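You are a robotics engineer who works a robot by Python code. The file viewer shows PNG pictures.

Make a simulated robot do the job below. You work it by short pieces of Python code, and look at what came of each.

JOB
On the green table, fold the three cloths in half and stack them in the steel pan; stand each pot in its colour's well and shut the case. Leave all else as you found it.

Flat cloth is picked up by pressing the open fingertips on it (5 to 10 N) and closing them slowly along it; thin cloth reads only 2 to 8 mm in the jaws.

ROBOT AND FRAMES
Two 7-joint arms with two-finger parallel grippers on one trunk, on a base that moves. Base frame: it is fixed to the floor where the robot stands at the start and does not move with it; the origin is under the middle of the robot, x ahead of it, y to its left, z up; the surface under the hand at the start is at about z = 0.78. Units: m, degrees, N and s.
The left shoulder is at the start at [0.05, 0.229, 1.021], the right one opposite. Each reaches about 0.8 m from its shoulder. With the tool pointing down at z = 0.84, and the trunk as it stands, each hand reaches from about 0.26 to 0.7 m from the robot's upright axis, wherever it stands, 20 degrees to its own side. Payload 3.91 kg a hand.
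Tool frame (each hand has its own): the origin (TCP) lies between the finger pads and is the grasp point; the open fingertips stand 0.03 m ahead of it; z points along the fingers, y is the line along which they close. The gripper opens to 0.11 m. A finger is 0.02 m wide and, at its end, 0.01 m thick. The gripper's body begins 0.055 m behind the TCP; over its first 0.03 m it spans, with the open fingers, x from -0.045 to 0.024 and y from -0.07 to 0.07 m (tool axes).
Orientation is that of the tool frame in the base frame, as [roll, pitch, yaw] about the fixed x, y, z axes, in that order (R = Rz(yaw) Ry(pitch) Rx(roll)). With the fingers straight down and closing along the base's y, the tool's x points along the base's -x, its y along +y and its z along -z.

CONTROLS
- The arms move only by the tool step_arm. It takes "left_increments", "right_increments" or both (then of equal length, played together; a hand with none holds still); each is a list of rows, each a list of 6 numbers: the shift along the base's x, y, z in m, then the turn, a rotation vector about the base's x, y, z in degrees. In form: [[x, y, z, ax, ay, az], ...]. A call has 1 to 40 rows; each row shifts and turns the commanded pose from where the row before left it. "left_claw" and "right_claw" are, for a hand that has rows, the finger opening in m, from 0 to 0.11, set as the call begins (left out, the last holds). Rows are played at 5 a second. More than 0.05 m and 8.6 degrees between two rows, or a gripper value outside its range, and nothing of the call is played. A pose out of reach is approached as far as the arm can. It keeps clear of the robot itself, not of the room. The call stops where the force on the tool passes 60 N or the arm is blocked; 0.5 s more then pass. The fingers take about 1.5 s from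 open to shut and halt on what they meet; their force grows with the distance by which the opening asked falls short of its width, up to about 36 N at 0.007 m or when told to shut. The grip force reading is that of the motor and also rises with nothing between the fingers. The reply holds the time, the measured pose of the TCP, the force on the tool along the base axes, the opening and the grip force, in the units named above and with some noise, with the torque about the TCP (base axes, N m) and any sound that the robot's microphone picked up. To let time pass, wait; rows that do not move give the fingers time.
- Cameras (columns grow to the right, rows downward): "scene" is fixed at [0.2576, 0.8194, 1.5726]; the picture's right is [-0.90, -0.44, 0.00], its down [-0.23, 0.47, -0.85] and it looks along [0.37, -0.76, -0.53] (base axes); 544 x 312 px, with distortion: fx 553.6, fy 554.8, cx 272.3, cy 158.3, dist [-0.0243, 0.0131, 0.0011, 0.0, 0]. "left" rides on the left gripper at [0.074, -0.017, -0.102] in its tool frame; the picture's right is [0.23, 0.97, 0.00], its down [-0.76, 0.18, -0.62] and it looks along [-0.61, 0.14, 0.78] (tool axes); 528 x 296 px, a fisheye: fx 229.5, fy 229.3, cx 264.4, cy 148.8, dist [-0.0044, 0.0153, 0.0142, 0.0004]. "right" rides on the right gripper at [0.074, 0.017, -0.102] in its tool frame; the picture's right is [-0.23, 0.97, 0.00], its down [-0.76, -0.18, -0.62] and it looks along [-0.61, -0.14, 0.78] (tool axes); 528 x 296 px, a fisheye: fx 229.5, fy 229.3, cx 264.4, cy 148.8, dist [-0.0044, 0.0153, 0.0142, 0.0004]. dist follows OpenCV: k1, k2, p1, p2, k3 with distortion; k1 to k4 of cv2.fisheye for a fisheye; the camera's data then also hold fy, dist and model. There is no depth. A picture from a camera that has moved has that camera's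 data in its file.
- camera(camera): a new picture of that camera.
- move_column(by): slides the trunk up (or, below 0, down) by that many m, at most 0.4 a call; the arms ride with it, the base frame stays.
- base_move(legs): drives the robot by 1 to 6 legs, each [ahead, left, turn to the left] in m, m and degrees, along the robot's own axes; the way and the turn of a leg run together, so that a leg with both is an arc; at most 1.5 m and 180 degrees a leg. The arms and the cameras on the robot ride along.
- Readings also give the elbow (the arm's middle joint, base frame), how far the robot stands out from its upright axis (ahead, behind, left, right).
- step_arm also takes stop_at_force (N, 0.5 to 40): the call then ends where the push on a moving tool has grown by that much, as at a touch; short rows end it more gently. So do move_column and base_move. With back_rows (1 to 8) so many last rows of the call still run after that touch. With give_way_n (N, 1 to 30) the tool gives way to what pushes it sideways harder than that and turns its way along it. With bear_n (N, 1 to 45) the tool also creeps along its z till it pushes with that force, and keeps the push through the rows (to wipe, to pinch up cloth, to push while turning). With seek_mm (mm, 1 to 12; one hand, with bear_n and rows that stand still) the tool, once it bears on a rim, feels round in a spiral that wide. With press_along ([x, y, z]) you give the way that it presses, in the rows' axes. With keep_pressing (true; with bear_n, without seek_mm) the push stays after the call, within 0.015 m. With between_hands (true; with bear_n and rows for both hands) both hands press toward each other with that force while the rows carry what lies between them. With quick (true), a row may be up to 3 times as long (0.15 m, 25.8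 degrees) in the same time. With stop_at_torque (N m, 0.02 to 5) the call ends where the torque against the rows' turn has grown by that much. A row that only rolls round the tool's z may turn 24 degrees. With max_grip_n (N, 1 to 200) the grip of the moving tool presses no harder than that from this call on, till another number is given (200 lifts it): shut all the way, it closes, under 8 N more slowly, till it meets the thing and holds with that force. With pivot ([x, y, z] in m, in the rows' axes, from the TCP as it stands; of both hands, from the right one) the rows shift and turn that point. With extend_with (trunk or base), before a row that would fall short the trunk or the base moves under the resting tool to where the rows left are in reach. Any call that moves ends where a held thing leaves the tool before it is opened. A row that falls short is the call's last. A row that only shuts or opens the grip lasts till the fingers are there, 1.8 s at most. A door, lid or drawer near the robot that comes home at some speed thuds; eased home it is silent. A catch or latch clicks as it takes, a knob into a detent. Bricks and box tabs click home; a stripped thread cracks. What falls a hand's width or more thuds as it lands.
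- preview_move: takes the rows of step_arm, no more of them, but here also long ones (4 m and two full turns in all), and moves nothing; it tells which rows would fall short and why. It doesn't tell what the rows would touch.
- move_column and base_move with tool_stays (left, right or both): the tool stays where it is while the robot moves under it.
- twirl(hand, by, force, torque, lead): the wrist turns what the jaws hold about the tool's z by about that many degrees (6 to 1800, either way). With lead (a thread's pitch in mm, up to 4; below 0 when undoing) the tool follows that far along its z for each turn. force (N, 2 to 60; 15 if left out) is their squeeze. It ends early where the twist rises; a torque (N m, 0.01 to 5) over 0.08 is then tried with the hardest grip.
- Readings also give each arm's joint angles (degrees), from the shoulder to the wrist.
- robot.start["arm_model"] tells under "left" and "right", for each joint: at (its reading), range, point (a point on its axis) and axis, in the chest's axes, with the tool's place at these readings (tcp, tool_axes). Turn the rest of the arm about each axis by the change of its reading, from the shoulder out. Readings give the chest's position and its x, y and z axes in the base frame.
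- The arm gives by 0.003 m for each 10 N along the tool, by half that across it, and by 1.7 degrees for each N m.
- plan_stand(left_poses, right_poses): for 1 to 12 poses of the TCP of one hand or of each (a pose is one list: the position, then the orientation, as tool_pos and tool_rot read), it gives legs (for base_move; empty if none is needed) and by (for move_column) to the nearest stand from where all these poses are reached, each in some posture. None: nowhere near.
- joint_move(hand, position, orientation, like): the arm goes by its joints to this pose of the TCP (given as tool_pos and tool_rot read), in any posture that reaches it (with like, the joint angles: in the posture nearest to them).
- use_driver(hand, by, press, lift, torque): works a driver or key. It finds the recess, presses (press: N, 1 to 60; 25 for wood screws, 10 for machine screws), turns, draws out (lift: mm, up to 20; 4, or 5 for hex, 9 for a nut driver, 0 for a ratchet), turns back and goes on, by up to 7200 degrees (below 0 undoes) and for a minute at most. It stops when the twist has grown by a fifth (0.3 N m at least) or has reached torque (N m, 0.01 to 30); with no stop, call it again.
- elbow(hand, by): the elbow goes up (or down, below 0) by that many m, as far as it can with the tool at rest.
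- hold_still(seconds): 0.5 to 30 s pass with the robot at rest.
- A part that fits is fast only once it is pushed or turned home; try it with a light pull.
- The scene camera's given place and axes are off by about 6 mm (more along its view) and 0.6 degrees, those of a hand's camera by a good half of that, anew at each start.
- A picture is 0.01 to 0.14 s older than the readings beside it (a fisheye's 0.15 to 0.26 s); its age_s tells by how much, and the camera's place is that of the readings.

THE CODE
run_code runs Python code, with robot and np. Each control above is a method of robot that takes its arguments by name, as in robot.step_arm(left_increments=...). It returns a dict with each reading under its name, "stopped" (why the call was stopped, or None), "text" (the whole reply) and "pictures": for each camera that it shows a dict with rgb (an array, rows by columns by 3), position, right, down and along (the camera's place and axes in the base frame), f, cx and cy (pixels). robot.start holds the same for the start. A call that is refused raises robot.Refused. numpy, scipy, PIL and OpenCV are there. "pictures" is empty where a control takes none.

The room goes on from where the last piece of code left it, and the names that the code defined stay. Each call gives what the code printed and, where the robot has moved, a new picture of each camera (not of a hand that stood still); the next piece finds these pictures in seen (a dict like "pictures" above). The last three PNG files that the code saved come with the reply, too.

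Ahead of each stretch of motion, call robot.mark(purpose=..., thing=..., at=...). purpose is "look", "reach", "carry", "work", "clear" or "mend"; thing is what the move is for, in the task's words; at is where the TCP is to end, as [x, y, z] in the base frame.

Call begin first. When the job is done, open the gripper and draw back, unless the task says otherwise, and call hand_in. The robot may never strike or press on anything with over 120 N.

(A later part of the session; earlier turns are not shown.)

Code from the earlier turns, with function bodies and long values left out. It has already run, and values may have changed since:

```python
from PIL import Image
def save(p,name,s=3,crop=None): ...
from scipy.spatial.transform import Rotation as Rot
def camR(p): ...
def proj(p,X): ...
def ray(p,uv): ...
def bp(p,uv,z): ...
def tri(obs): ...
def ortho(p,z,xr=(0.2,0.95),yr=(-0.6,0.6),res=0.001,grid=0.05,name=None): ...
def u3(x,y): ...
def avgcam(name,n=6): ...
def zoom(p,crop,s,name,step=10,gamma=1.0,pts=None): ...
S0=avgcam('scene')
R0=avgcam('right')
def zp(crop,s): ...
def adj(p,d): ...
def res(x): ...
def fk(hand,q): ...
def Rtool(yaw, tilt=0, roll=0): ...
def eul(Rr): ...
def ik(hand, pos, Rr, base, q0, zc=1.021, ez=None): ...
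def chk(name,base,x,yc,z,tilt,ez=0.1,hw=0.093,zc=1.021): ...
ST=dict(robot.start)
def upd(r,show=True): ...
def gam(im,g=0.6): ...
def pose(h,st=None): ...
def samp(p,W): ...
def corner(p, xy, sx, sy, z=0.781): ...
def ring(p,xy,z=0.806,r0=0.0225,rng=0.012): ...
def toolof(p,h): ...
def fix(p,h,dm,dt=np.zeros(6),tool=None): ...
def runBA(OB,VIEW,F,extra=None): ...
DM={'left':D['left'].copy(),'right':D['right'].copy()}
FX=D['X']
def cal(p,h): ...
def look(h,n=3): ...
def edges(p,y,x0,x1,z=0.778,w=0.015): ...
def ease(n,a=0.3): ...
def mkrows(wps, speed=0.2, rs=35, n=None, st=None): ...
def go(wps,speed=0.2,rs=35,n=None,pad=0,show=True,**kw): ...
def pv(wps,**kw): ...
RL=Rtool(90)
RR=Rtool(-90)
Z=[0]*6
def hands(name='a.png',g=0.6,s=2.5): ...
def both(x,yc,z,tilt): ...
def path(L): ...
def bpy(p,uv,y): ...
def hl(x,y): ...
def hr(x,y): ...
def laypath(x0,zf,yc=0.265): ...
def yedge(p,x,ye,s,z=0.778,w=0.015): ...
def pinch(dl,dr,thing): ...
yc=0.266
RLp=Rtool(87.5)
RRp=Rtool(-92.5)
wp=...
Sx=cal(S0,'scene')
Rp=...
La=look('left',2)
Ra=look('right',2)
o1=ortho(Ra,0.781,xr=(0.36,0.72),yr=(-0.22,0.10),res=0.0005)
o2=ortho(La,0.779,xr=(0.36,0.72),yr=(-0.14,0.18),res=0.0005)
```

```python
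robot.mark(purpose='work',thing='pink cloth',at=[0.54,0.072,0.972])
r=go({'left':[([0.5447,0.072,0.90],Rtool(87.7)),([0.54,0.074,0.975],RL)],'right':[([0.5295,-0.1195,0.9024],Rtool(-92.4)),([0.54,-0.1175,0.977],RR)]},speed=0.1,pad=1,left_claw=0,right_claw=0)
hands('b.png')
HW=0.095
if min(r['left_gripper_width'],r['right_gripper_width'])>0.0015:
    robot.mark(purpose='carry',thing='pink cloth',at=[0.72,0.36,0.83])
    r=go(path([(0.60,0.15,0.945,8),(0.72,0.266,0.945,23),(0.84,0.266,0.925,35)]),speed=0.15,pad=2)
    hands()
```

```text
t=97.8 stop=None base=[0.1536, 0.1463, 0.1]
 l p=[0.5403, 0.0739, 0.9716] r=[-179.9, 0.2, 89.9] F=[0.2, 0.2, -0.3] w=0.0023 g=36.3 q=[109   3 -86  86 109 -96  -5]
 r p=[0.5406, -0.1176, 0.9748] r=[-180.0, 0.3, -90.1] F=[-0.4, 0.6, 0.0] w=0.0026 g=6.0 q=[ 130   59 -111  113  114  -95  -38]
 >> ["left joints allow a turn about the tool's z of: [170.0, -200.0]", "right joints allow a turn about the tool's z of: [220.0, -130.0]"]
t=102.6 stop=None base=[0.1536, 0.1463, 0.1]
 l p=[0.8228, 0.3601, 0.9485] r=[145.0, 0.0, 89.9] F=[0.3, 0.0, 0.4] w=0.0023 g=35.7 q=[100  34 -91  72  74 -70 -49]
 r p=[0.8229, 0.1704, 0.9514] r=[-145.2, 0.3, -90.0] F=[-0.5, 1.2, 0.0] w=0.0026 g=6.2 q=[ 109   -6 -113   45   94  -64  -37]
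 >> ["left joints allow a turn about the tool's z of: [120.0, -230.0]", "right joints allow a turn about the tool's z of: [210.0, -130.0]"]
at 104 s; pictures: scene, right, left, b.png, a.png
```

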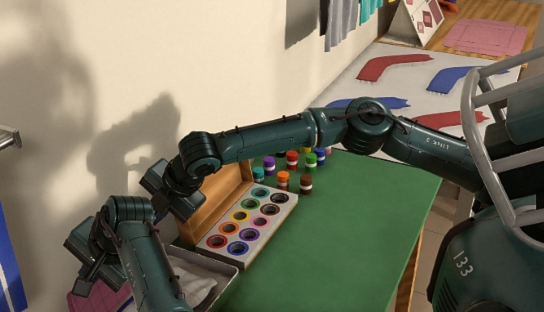

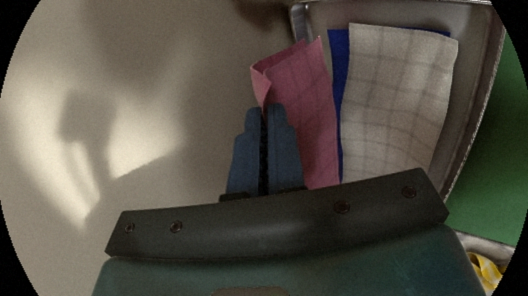

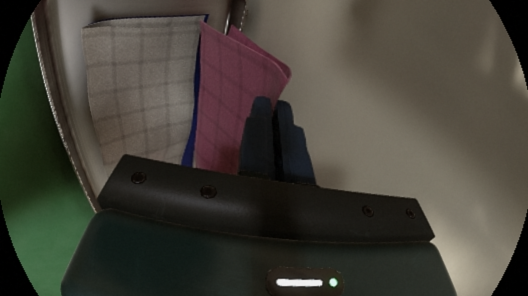

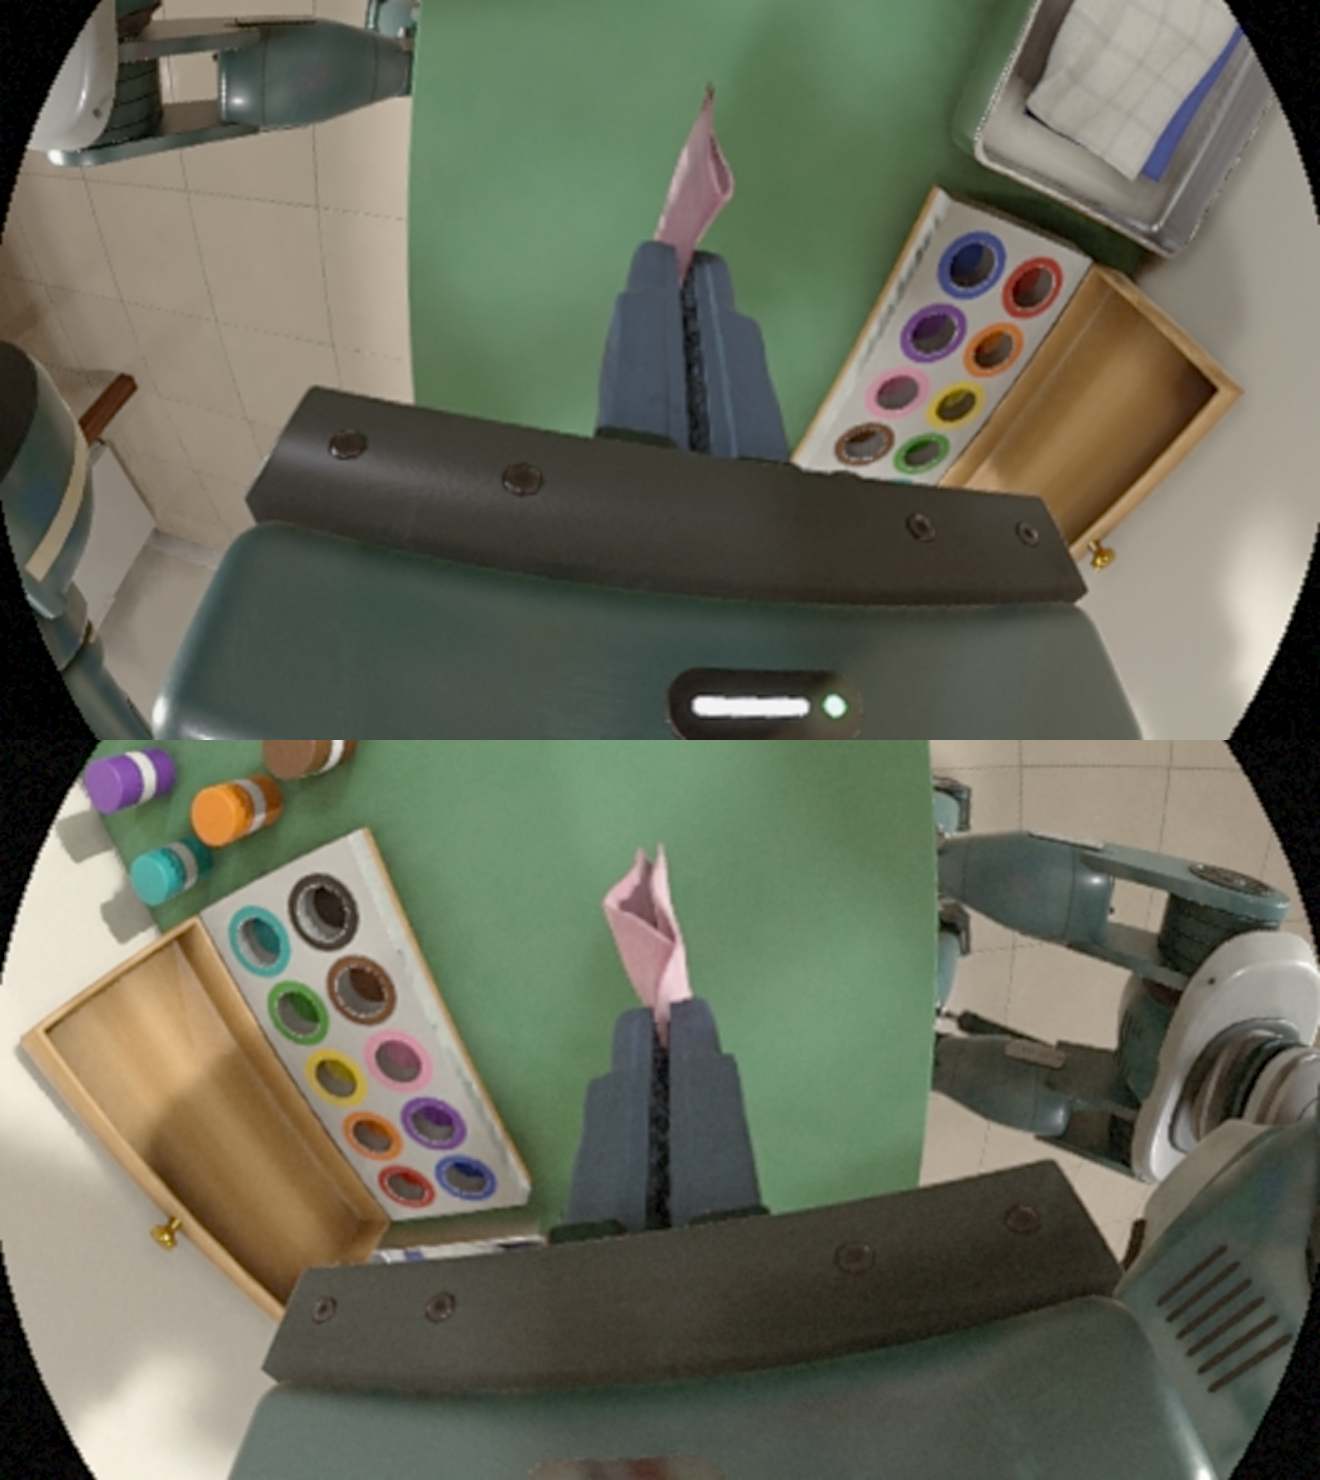

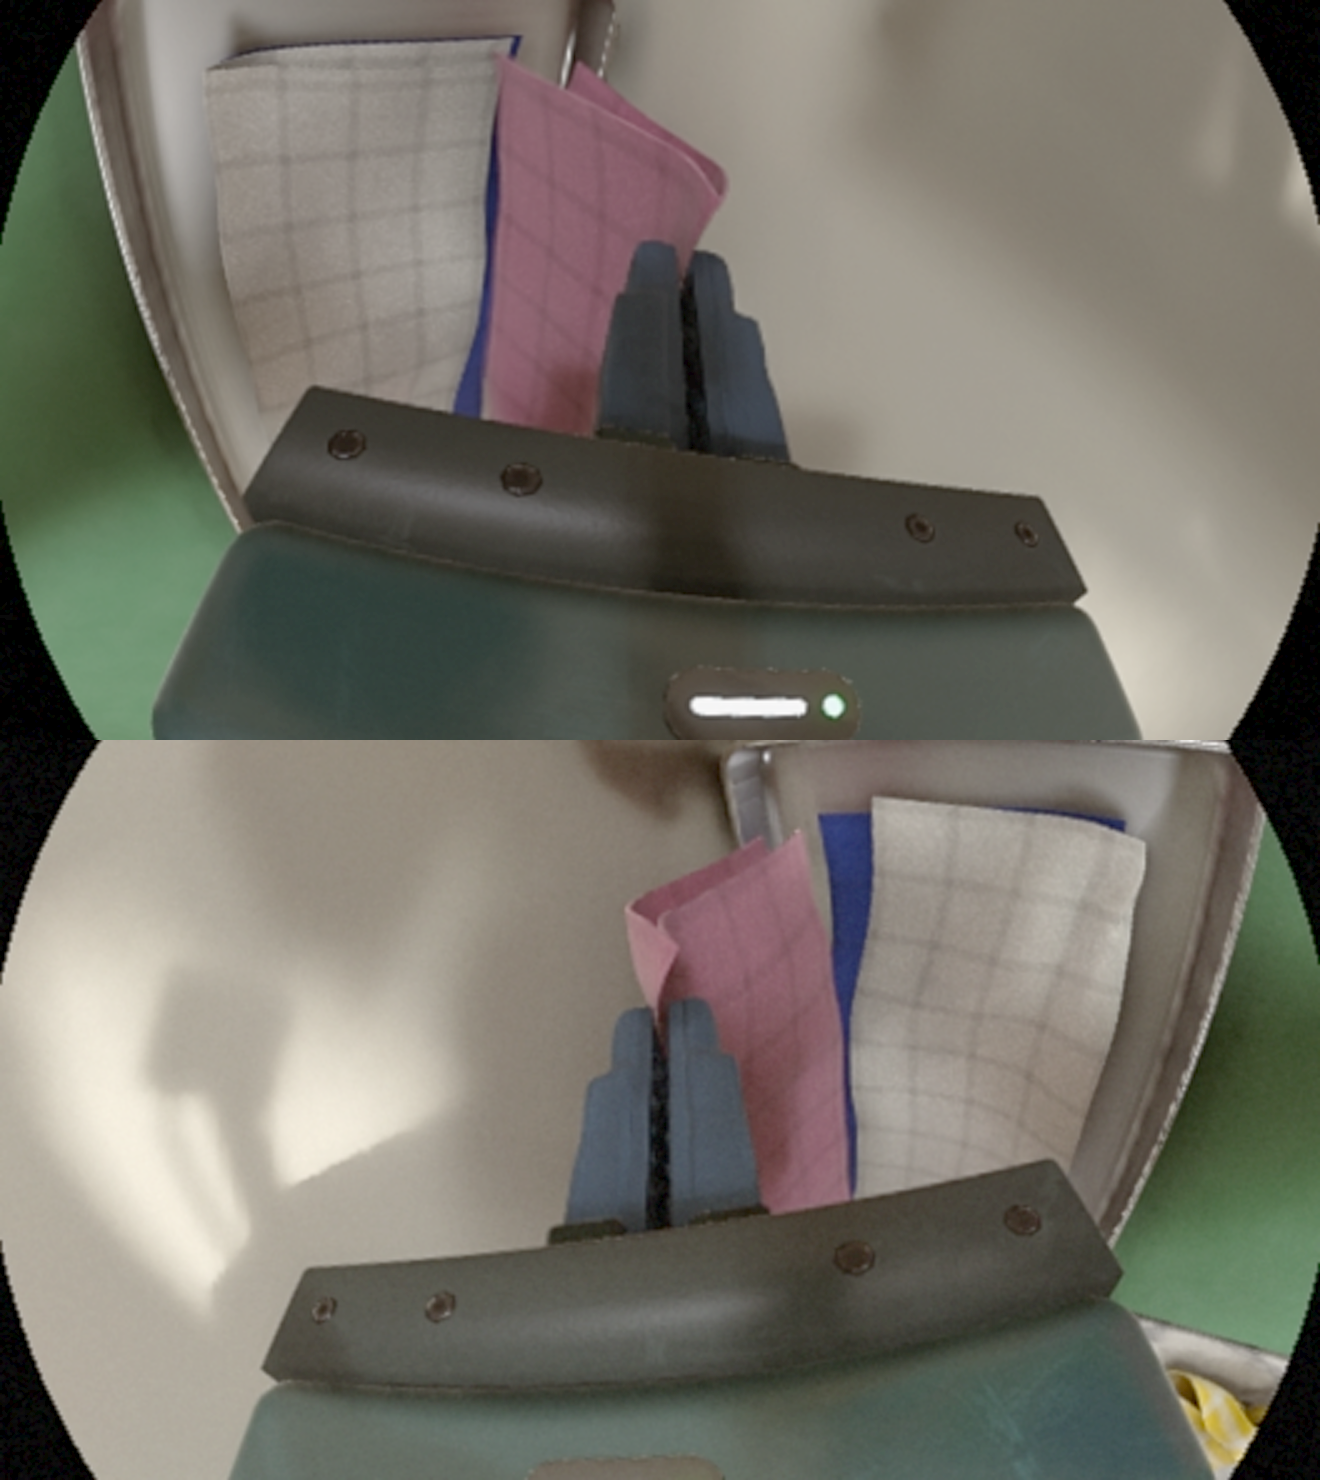

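```python
robot.mark(purpose='carry',thing='pink cloth',at=[0.717,0.361,0.831])
r=go(path([(0.847,yc,0.899,35),(0.835,yc,0.880,35),(0.807,yc,0.860,35),(0.772,yc,0.835,36),(0.746,yc,0.815,38),(0.735,yc,0.807,39)]),speed=0.06,pad=1)
hands()
```

```text
t=107.8 stop=None base=[0.1536, 0.1463, 0.1]
 l p=[0.716, 0.3615, 0.8305] r=[141.3, -0.1, 90.0] F=[0.7, -0.1, 0.3] w=0.0023 g=35.9 q=[ 91  50 -99 107  52 -63 -22]
 r p=[0.7167, 0.1712, 0.8332] r=[-140.9, -0.2, -90.0] F=[-0.8, 1.3, 0.6] w=0.0026 g=5.9 q=[ 112    1 -125   86   71  -55    7]
 >> ["left joints allow a turn about the tool's z of: [170.0, -280.0]", "right joints allow a turn about the tool's z of: [230.0, -180.0]"]
at 108 s; pictures: scene, right, left, a.png
```

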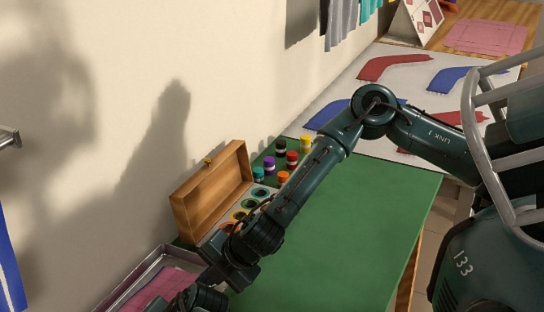

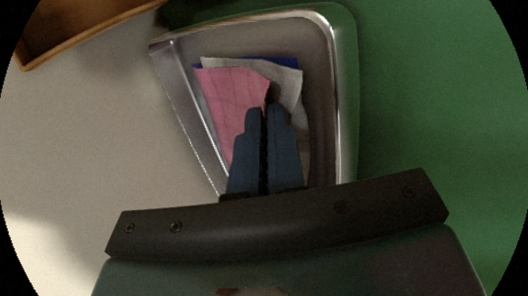

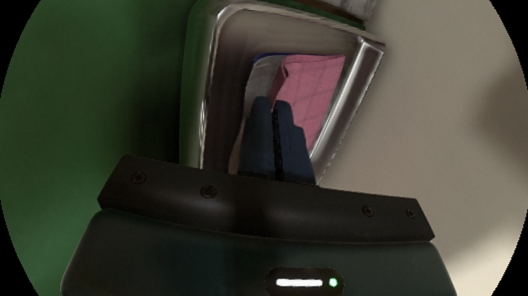

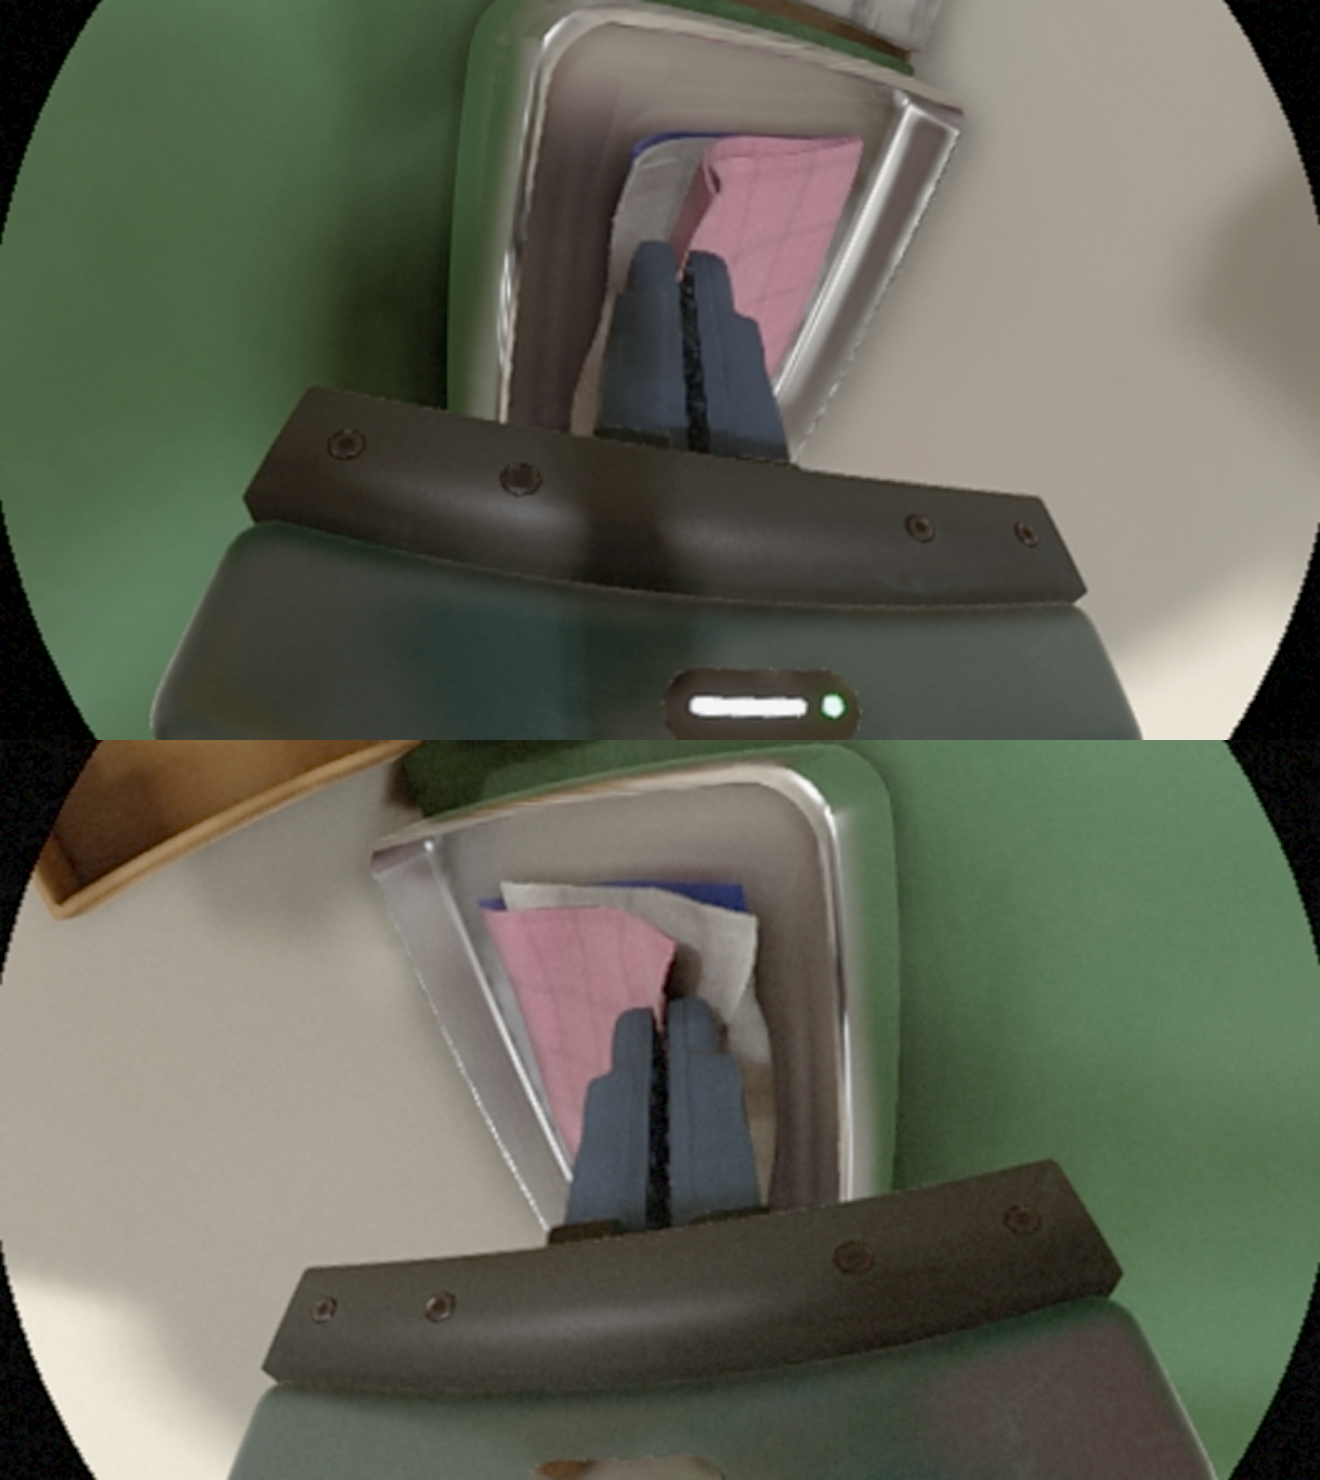

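```python
robot.mark(purpose='clear',thing='pink cloth',at=[0.654,0.36,0.93])
r=upd(robot.step_arm(left_increments=[Z],right_increments=[Z],left_claw=0.016,right_claw=0.016),False)
r=go(path([(0.715,yc,0.821,39),(0.693,yc,0.85,35),(0.655,yc,0.905,22)]),speed=0.09,pad=1)
La=look('left');Ra=look('right')
zoom(Ra,(130,0,330,200),5,'a.png',gamma=0.6)
zoom(La,(220,0,420,200),5,'b.png',gamma=0.6)
o1=ortho(La,0.79,xr=(0.62,0.92),yr=(0.04,0.48),res=0.0006); o2=ortho(Ra,0.792,xr=(0.62,0.92),yr=(0.04,0.48),res=0.0006)
Image.fromarray(gam(np.hstack([o1,o2]),0.6)).save('c.png')
```

```text
t=111.1 stop=None base=[0.1536, 0.1463, 0.1]
 l p=[0.6442, 0.3603, 0.9334] r=[158.0, -0.4, 90.1] F=[0.7, -0.1, 0.0] w=0.0162 g=0.1 q=[105  52 -92 110  83 -85 -31]
 r p=[0.6438, 0.1706, 0.9355] r=[-158.2, -0.2, -89.9] F=[0.2, 0.8, 0.4] w=0.0157 g=0.1 q=[ 122    7 -112   90  101  -70  -11]
 >> ["left joints allow a turn about the tool's z of: [140.0, -200.0]", "right joints allow a turn about the tool's z of: [200.0, -160.0]"]
at 111 s; pictures: scene, right, left, a.png, b.png, c.png
```

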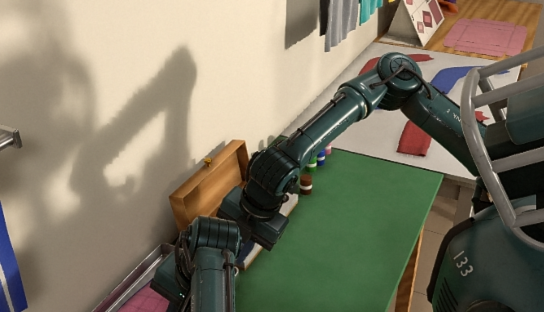

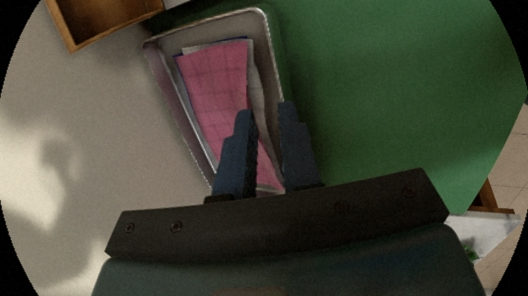

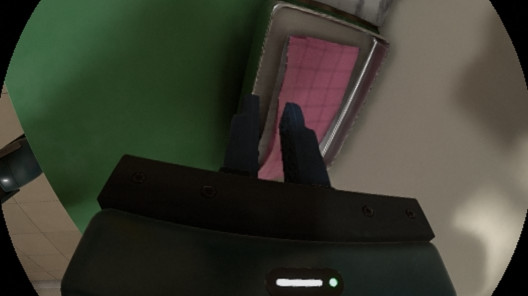

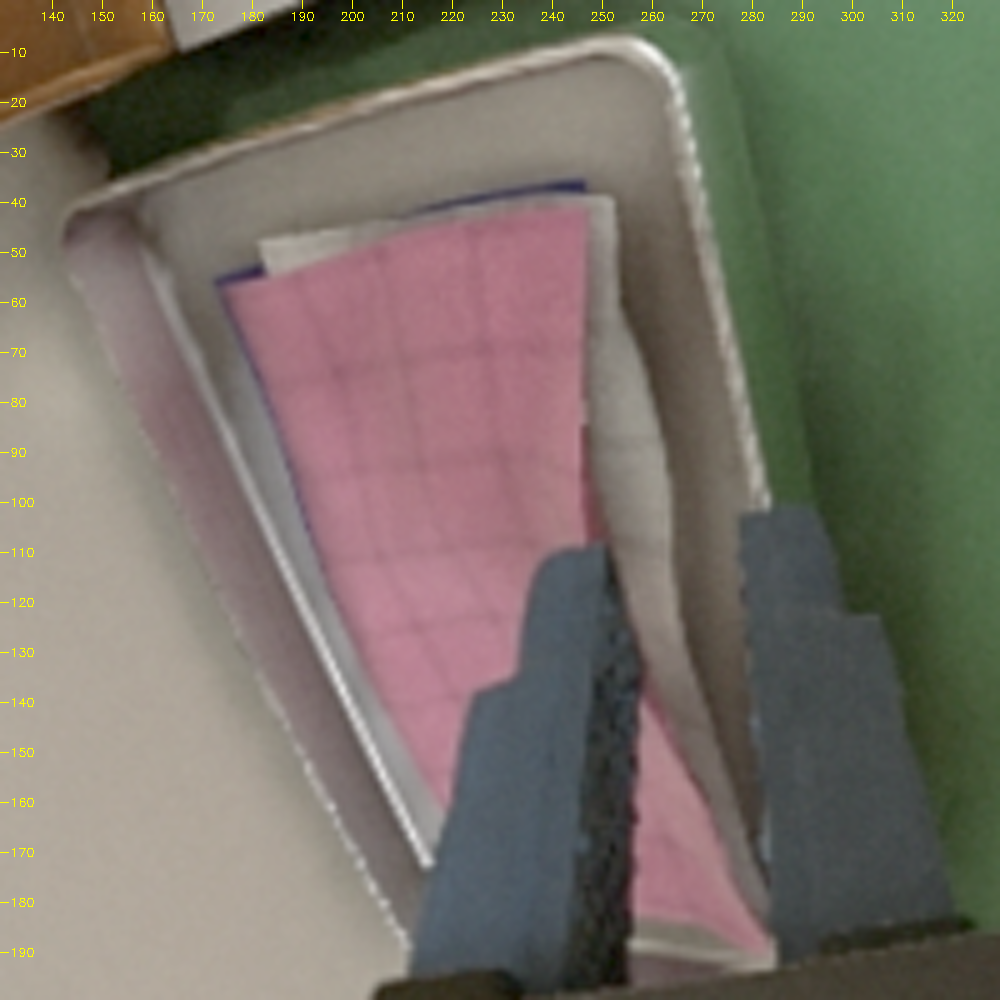

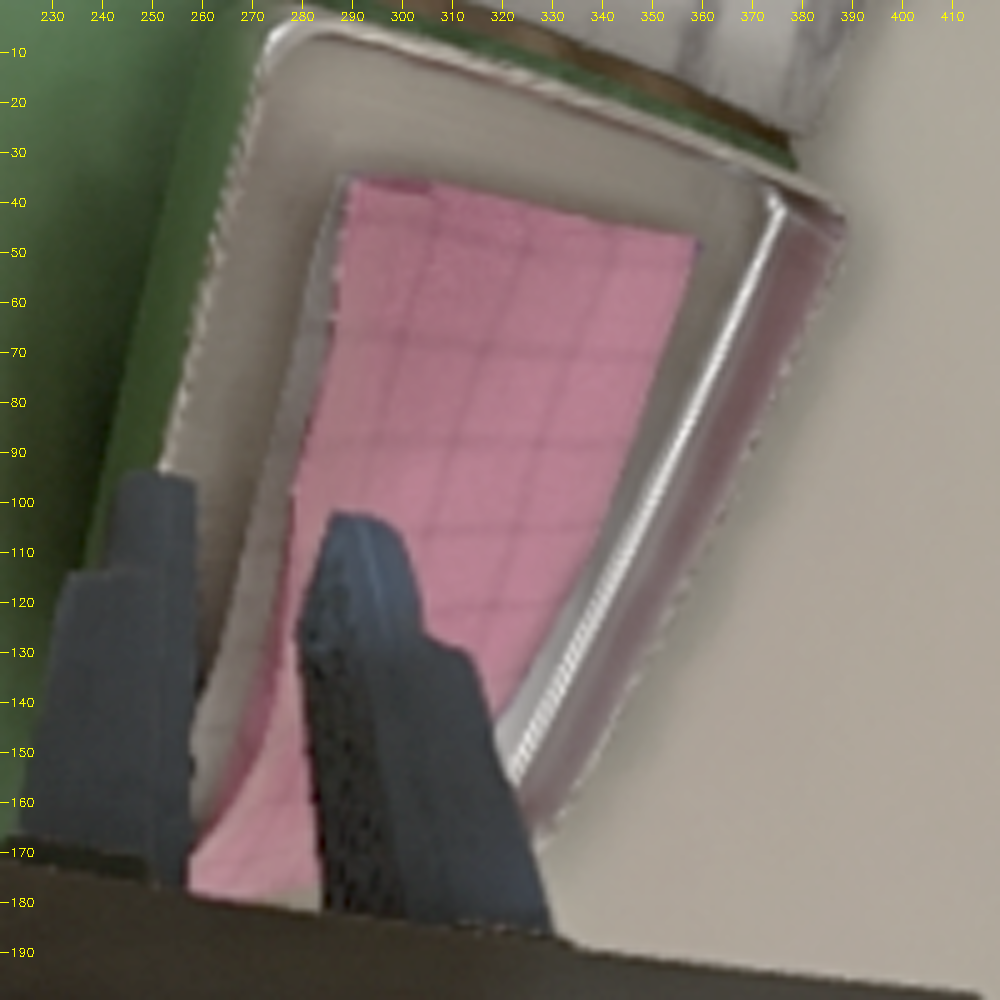

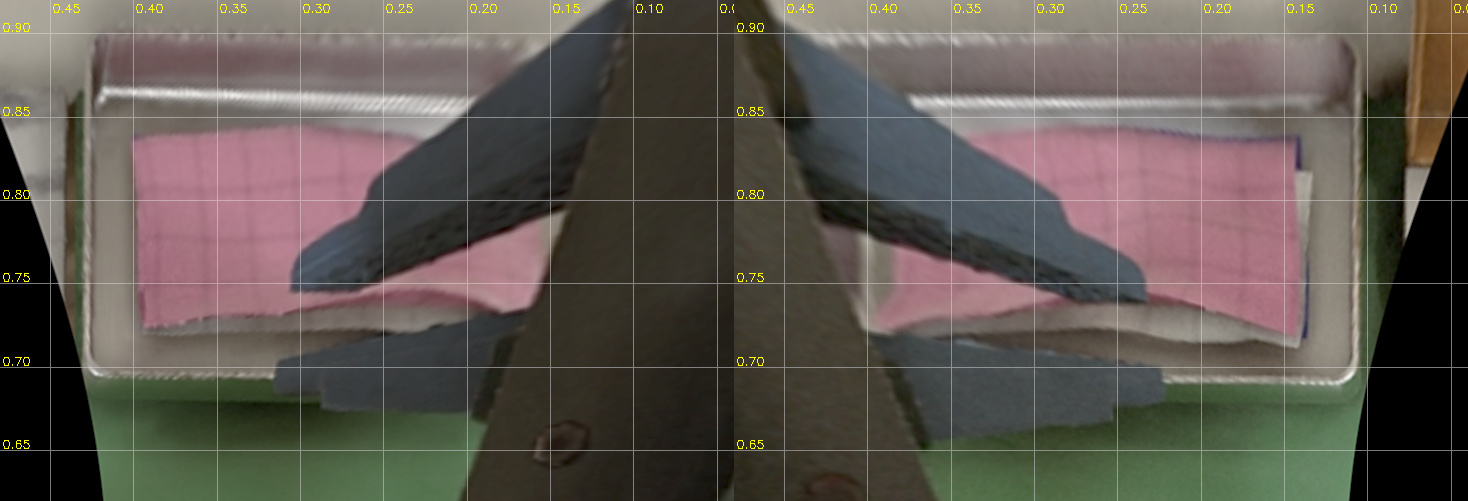

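```python
def zl(x,y): return ((x+.5)/5-.5+220,(y+.5)/5-.5)
def zr(x,y): return ((x+.5)/5-.5+130,(y+.5)/5-.5)
topL=[zl(*q) for q in[(345,215),(335,300),(315,400),(293,490),(286,580),(275,650),(262,720),(235,790),(195,845)]]
topR=[zr(*q) for q in[(588,215),(586,330),(582,425),(584,520),(655,715),(700,790),(740,880)]]
for z in(0.79,0.80,0.81,0.82,0.83):
    a_=bp(La,topL,z);b_=bp(Ra,topR,z+0.002)
    print(z,'L',np.round(a_[:,[1,0]],3).tolist());print('    R',np.round(b_[:,[1,0]],3).tolist())
```

```text
0.79 L [[0.385, 0.725], [0.364, 0.728], [0.338, 0.731], [0.312, 0.732], [0.284, 0.738], [0.261, 0.741], [0.235, 0.744], [0.207, 0.742], [0.184, 0.733]]
    R [[0.145, 0.719], [0.173, 0.727], [0.198, 0.736], [0.225, 0.743], [0.29, 0.74], [0.319, 0.732], [0.358, 0.727]]
0.8 L [[0.387, 0.719], [0.367, 0.722], [0.342, 0.724], [0.317, 0.726], [0.291, 0.731], [0.268, 0.734], [0.243, 0.737], [0.217, 0.735], [0.195, 0.727]]
    R [[0.143, 0.713], [0.169, 0.721], [0.193, 0.729], [0.219, 0.737], [0.282, 0.733], [0.309, 0.726], [0.346, 0.721]]
0.81 L [[0.389, 0.713], [0.37, 0.716], [0.346, 0.718], [0.322, 0.719], [0.297, 0.725], [0.275, 0.728], [0.252, 0.73], [0.227, 0.729], [0.206, 0.721]]
    R [[0.141, 0.708], [0.166, 0.715], [0.189, 0.723], [0.214, 0.73], [0.273, 0.727], [0.3, 0.72], [0.335, 0.715]]
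0.82 L [[0.391, 0.707], [0.373, 0.71], [0.35, 0.712], [0.327, 0.713], [0.303, 0.718], [0.283, 0.721], [0.26, 0.723], [0.236, 0.722], [0.216, 0.715]]
    R [[0.139, 0.702], [0.163, 0.71], [0.184, 0.717], [0.208, 0.724], [0.265, 0.72], [0.29, 0.714], [0.324, 0.709]]
0.83 L [[0.393, 0.701], [0.376, 0.704], [0.354, 0.706], [0.333, 0.707], [0.31, 0.712], [0.29, 0.714], [0.269, 0.717], [0.246, 0.715], [0.227, 0.708]]
    R [[0.136, 0.697], [0.159, 0.704], [0.18, 0.711], [0.202, 0.717], [0.256, 0.714], [0.28, 0.708], [0.312, 0.703]]
at 111 s; pictures: none, as the robot has not moved
```

```python
B2=(0.195,-0.04,0)
qRn=np.array(ST['right_joint angles']); qLn=np.array(ST['left_joint angles'])
def tcp(tip,Rr): return np.array(tip,float)-Rr.apply([0,0,0.03])
for n,pp,t in (('green',FX['green'],22),('black',FX['black'],22),('pink',FX['pink'],22),('teal',FX['teal'],35),('wred',FX['wred'],22),('wblue',FX['wblue'],22)):
    for z in(0.808,0.87):
        Rr=Rtool(180,t); qq,e,el=ik('right',tcp([pp[0],pp[1],z],Rr),Rr,B2,np.r_[qRn[:6],50],1.021,0.1);print(n,z,np.round(qq),round(e,1),el)
im=S0['rgb'].copy()
for pk in([0.47,0.30,0.87],[0.47,0.22,0.87]):
    qq,e,el=ik('left',pk,Rtool(90),B2,qLn,1.021,0.03); pts=fk('left',qq)[2]+[B2[0],B2[1],1.021]; print(np.round(qq),e,el,proj(Sx,pts[[1,3,5]]).round())
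```

```text
green 0.808 [ 125.   53. -137.  108.   86.  -53.   52.] 0.0 [ 0.4141 -0.5096  1.1209]
green 0.87 [ 127.   57. -127.  107.   91.  -64.   48.] 0.0 [ 0.4001 -0.5189  1.121 ]
black 0.808 [ 117.   40. -140.   76.  110.  -47.   26.] 0.0 [ 0.4716 -0.4567  1.1206]
black 0.87 [ 118.   44. -128.   75.  105.  -59.   26.] 0.0 [ 0.4587 -0.4711  1.1208]
pink 0.808 [ 132.   64. -147.  100.   94.  -51.   30.] 0.0 [ 0.3655 -0.5417  1.1083]
pink 0.87 [ 139.   64. -144.   99.   98.  -60.   27.] 0.0 [ 0.3529 -0.5427  1.1207]
teal 0.808 [ 114.   31. -131.   93.   73.  -45.   73.] 0.0 [ 0.4999 -0.4157  1.1209]
teal 0.87 [ 115.   36. -119.   94.   77.  -56.   64.] 0.0 [ 0.4877 -0.435   1.121 ]
wred 0.808 [ 112.  -15. -132.   59.  115.  -55.   66.] 0.0 [ 0.524  -0.1753  1.1204]
wred 0.87 [ 111.   -9. -115.   58.  103.  -69.   65.] 0.0 [ 0.531  -0.2007  1.121 ]
wblue 0.808 [ 111.   -8. -120.   75.   98.  -61.   81.] 0.0 [ 0.5331 -0.2101  1.121 ]
wblue 0.87 [ 110.   -4. -107.   74.   93.  -74.   77.] 0.0 [ 0.5364 -0.2295  1.1212]
[ 40.  96. -32. 138.  99. -92. -45.] 0.002340059177518335 [0.2444 0.4984 1.0481] [[484. 282.]
 [444. 471.]
 [305. 263.]]
[ 112.   77. -103.  143.  100.  -91.  -24.] 0.00016437068131200315 [0.3304 0.4861 1.0507] [[484. 282.]
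 [360. 422.]
 [326. 230.]]
at 111 s; pictures: none, as the robot has not moved
```

```python
RP=Rtool(180,22)
robot.mark(purpose='reach',thing='green pot',at=tcp([0.714,-0.333,0.808],RP).round(3).tolist())
r=upd(robot.base_move(legs=[[0.040,-0.186,0]]))
tl=pose('left')[0]; tr=pose('right')[0]
wp={'left':[([0.62,0.28,0.925],Rtool(90,18)),([0.57,0.37,0.91],Rtool(90,15))],'right':[([0.645,-0.19,0.94],Rtool(-140,22)),(tcp([0.69,-0.333,0.875],RP),RP)]}
pv(wp)
```

```text
t=113.4 stop=None base=[0.1919, -0.0442, 0.1]
 l p=[0.6835, 0.1761, 0.933] r=[157.9, -0.4, 90.3] F=[0.3, -0.1, 0.1] w=0.0162 g=0.0 q=[105  52 -92 110  83 -85 -31]
 r p=[0.6834, -0.0138, 0.9353] r=[-158.0, -0.1, -89.8] F=[-0.6, 1.3, 0.3] w=0.0157 g=0.0 q=[ 122    7 -112   90  100  -70  -11]
every row is in reach
at 113 s; pictures: scene, right, left
```

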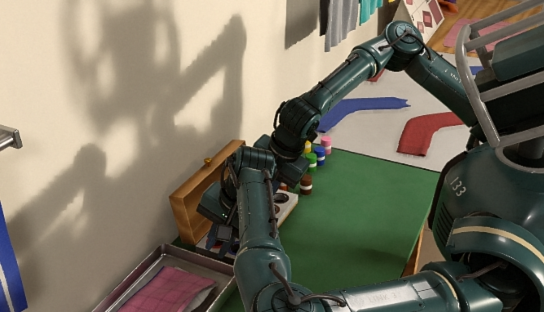

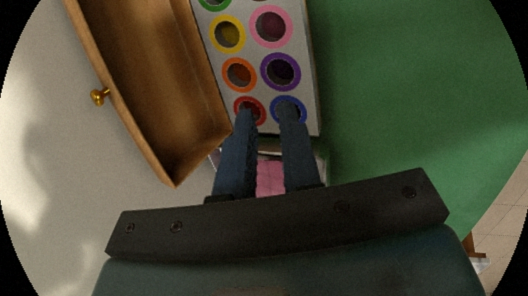

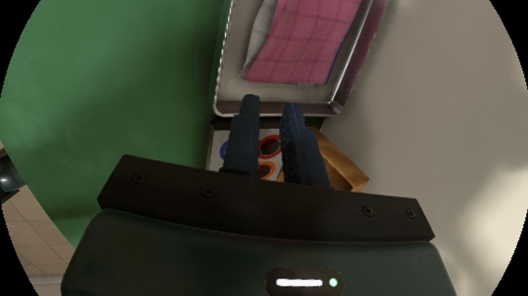

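```python
R5=avgcam('right',3)
r=go(wp,speed=0.2,rs=40,pad=2,right_claw=0.042)
Ra=look('right',4); Sa=look('scene',4)
zoom(Ra,(130,0,400,190),5,'a.png',gamma=0.7)
zoom(Sa,(160,120,350,280),7,'b.png',gamma=0.8)
```

```text
t=117.0 stop=None base=[0.192, -0.0445, 0.1]
 l p=[0.5699, 0.3701, 0.9102] r=[165.0, 0.1, 89.8] F=[0.6, -0.2, 0.0] w=0.0162 g=0.1 q=[104  91 -89 120  90 -90 -61]
 r p=[0.6787, -0.3345, 0.9026] r=[-179.8, 22.0, -179.9] F=[-0.3, 1.2, -0.1] w=0.0415 g=0.1 q=[ 125   61 -122  112   88  -69   49]
 >> ["left joints allow a turn about the tool's z of: [110.0, -230.0]", "right joints allow a turn about the tool's z of: [120.0, -220.0]"]
at 117 s; pictures: scene, right, left, a.png, b.png
```

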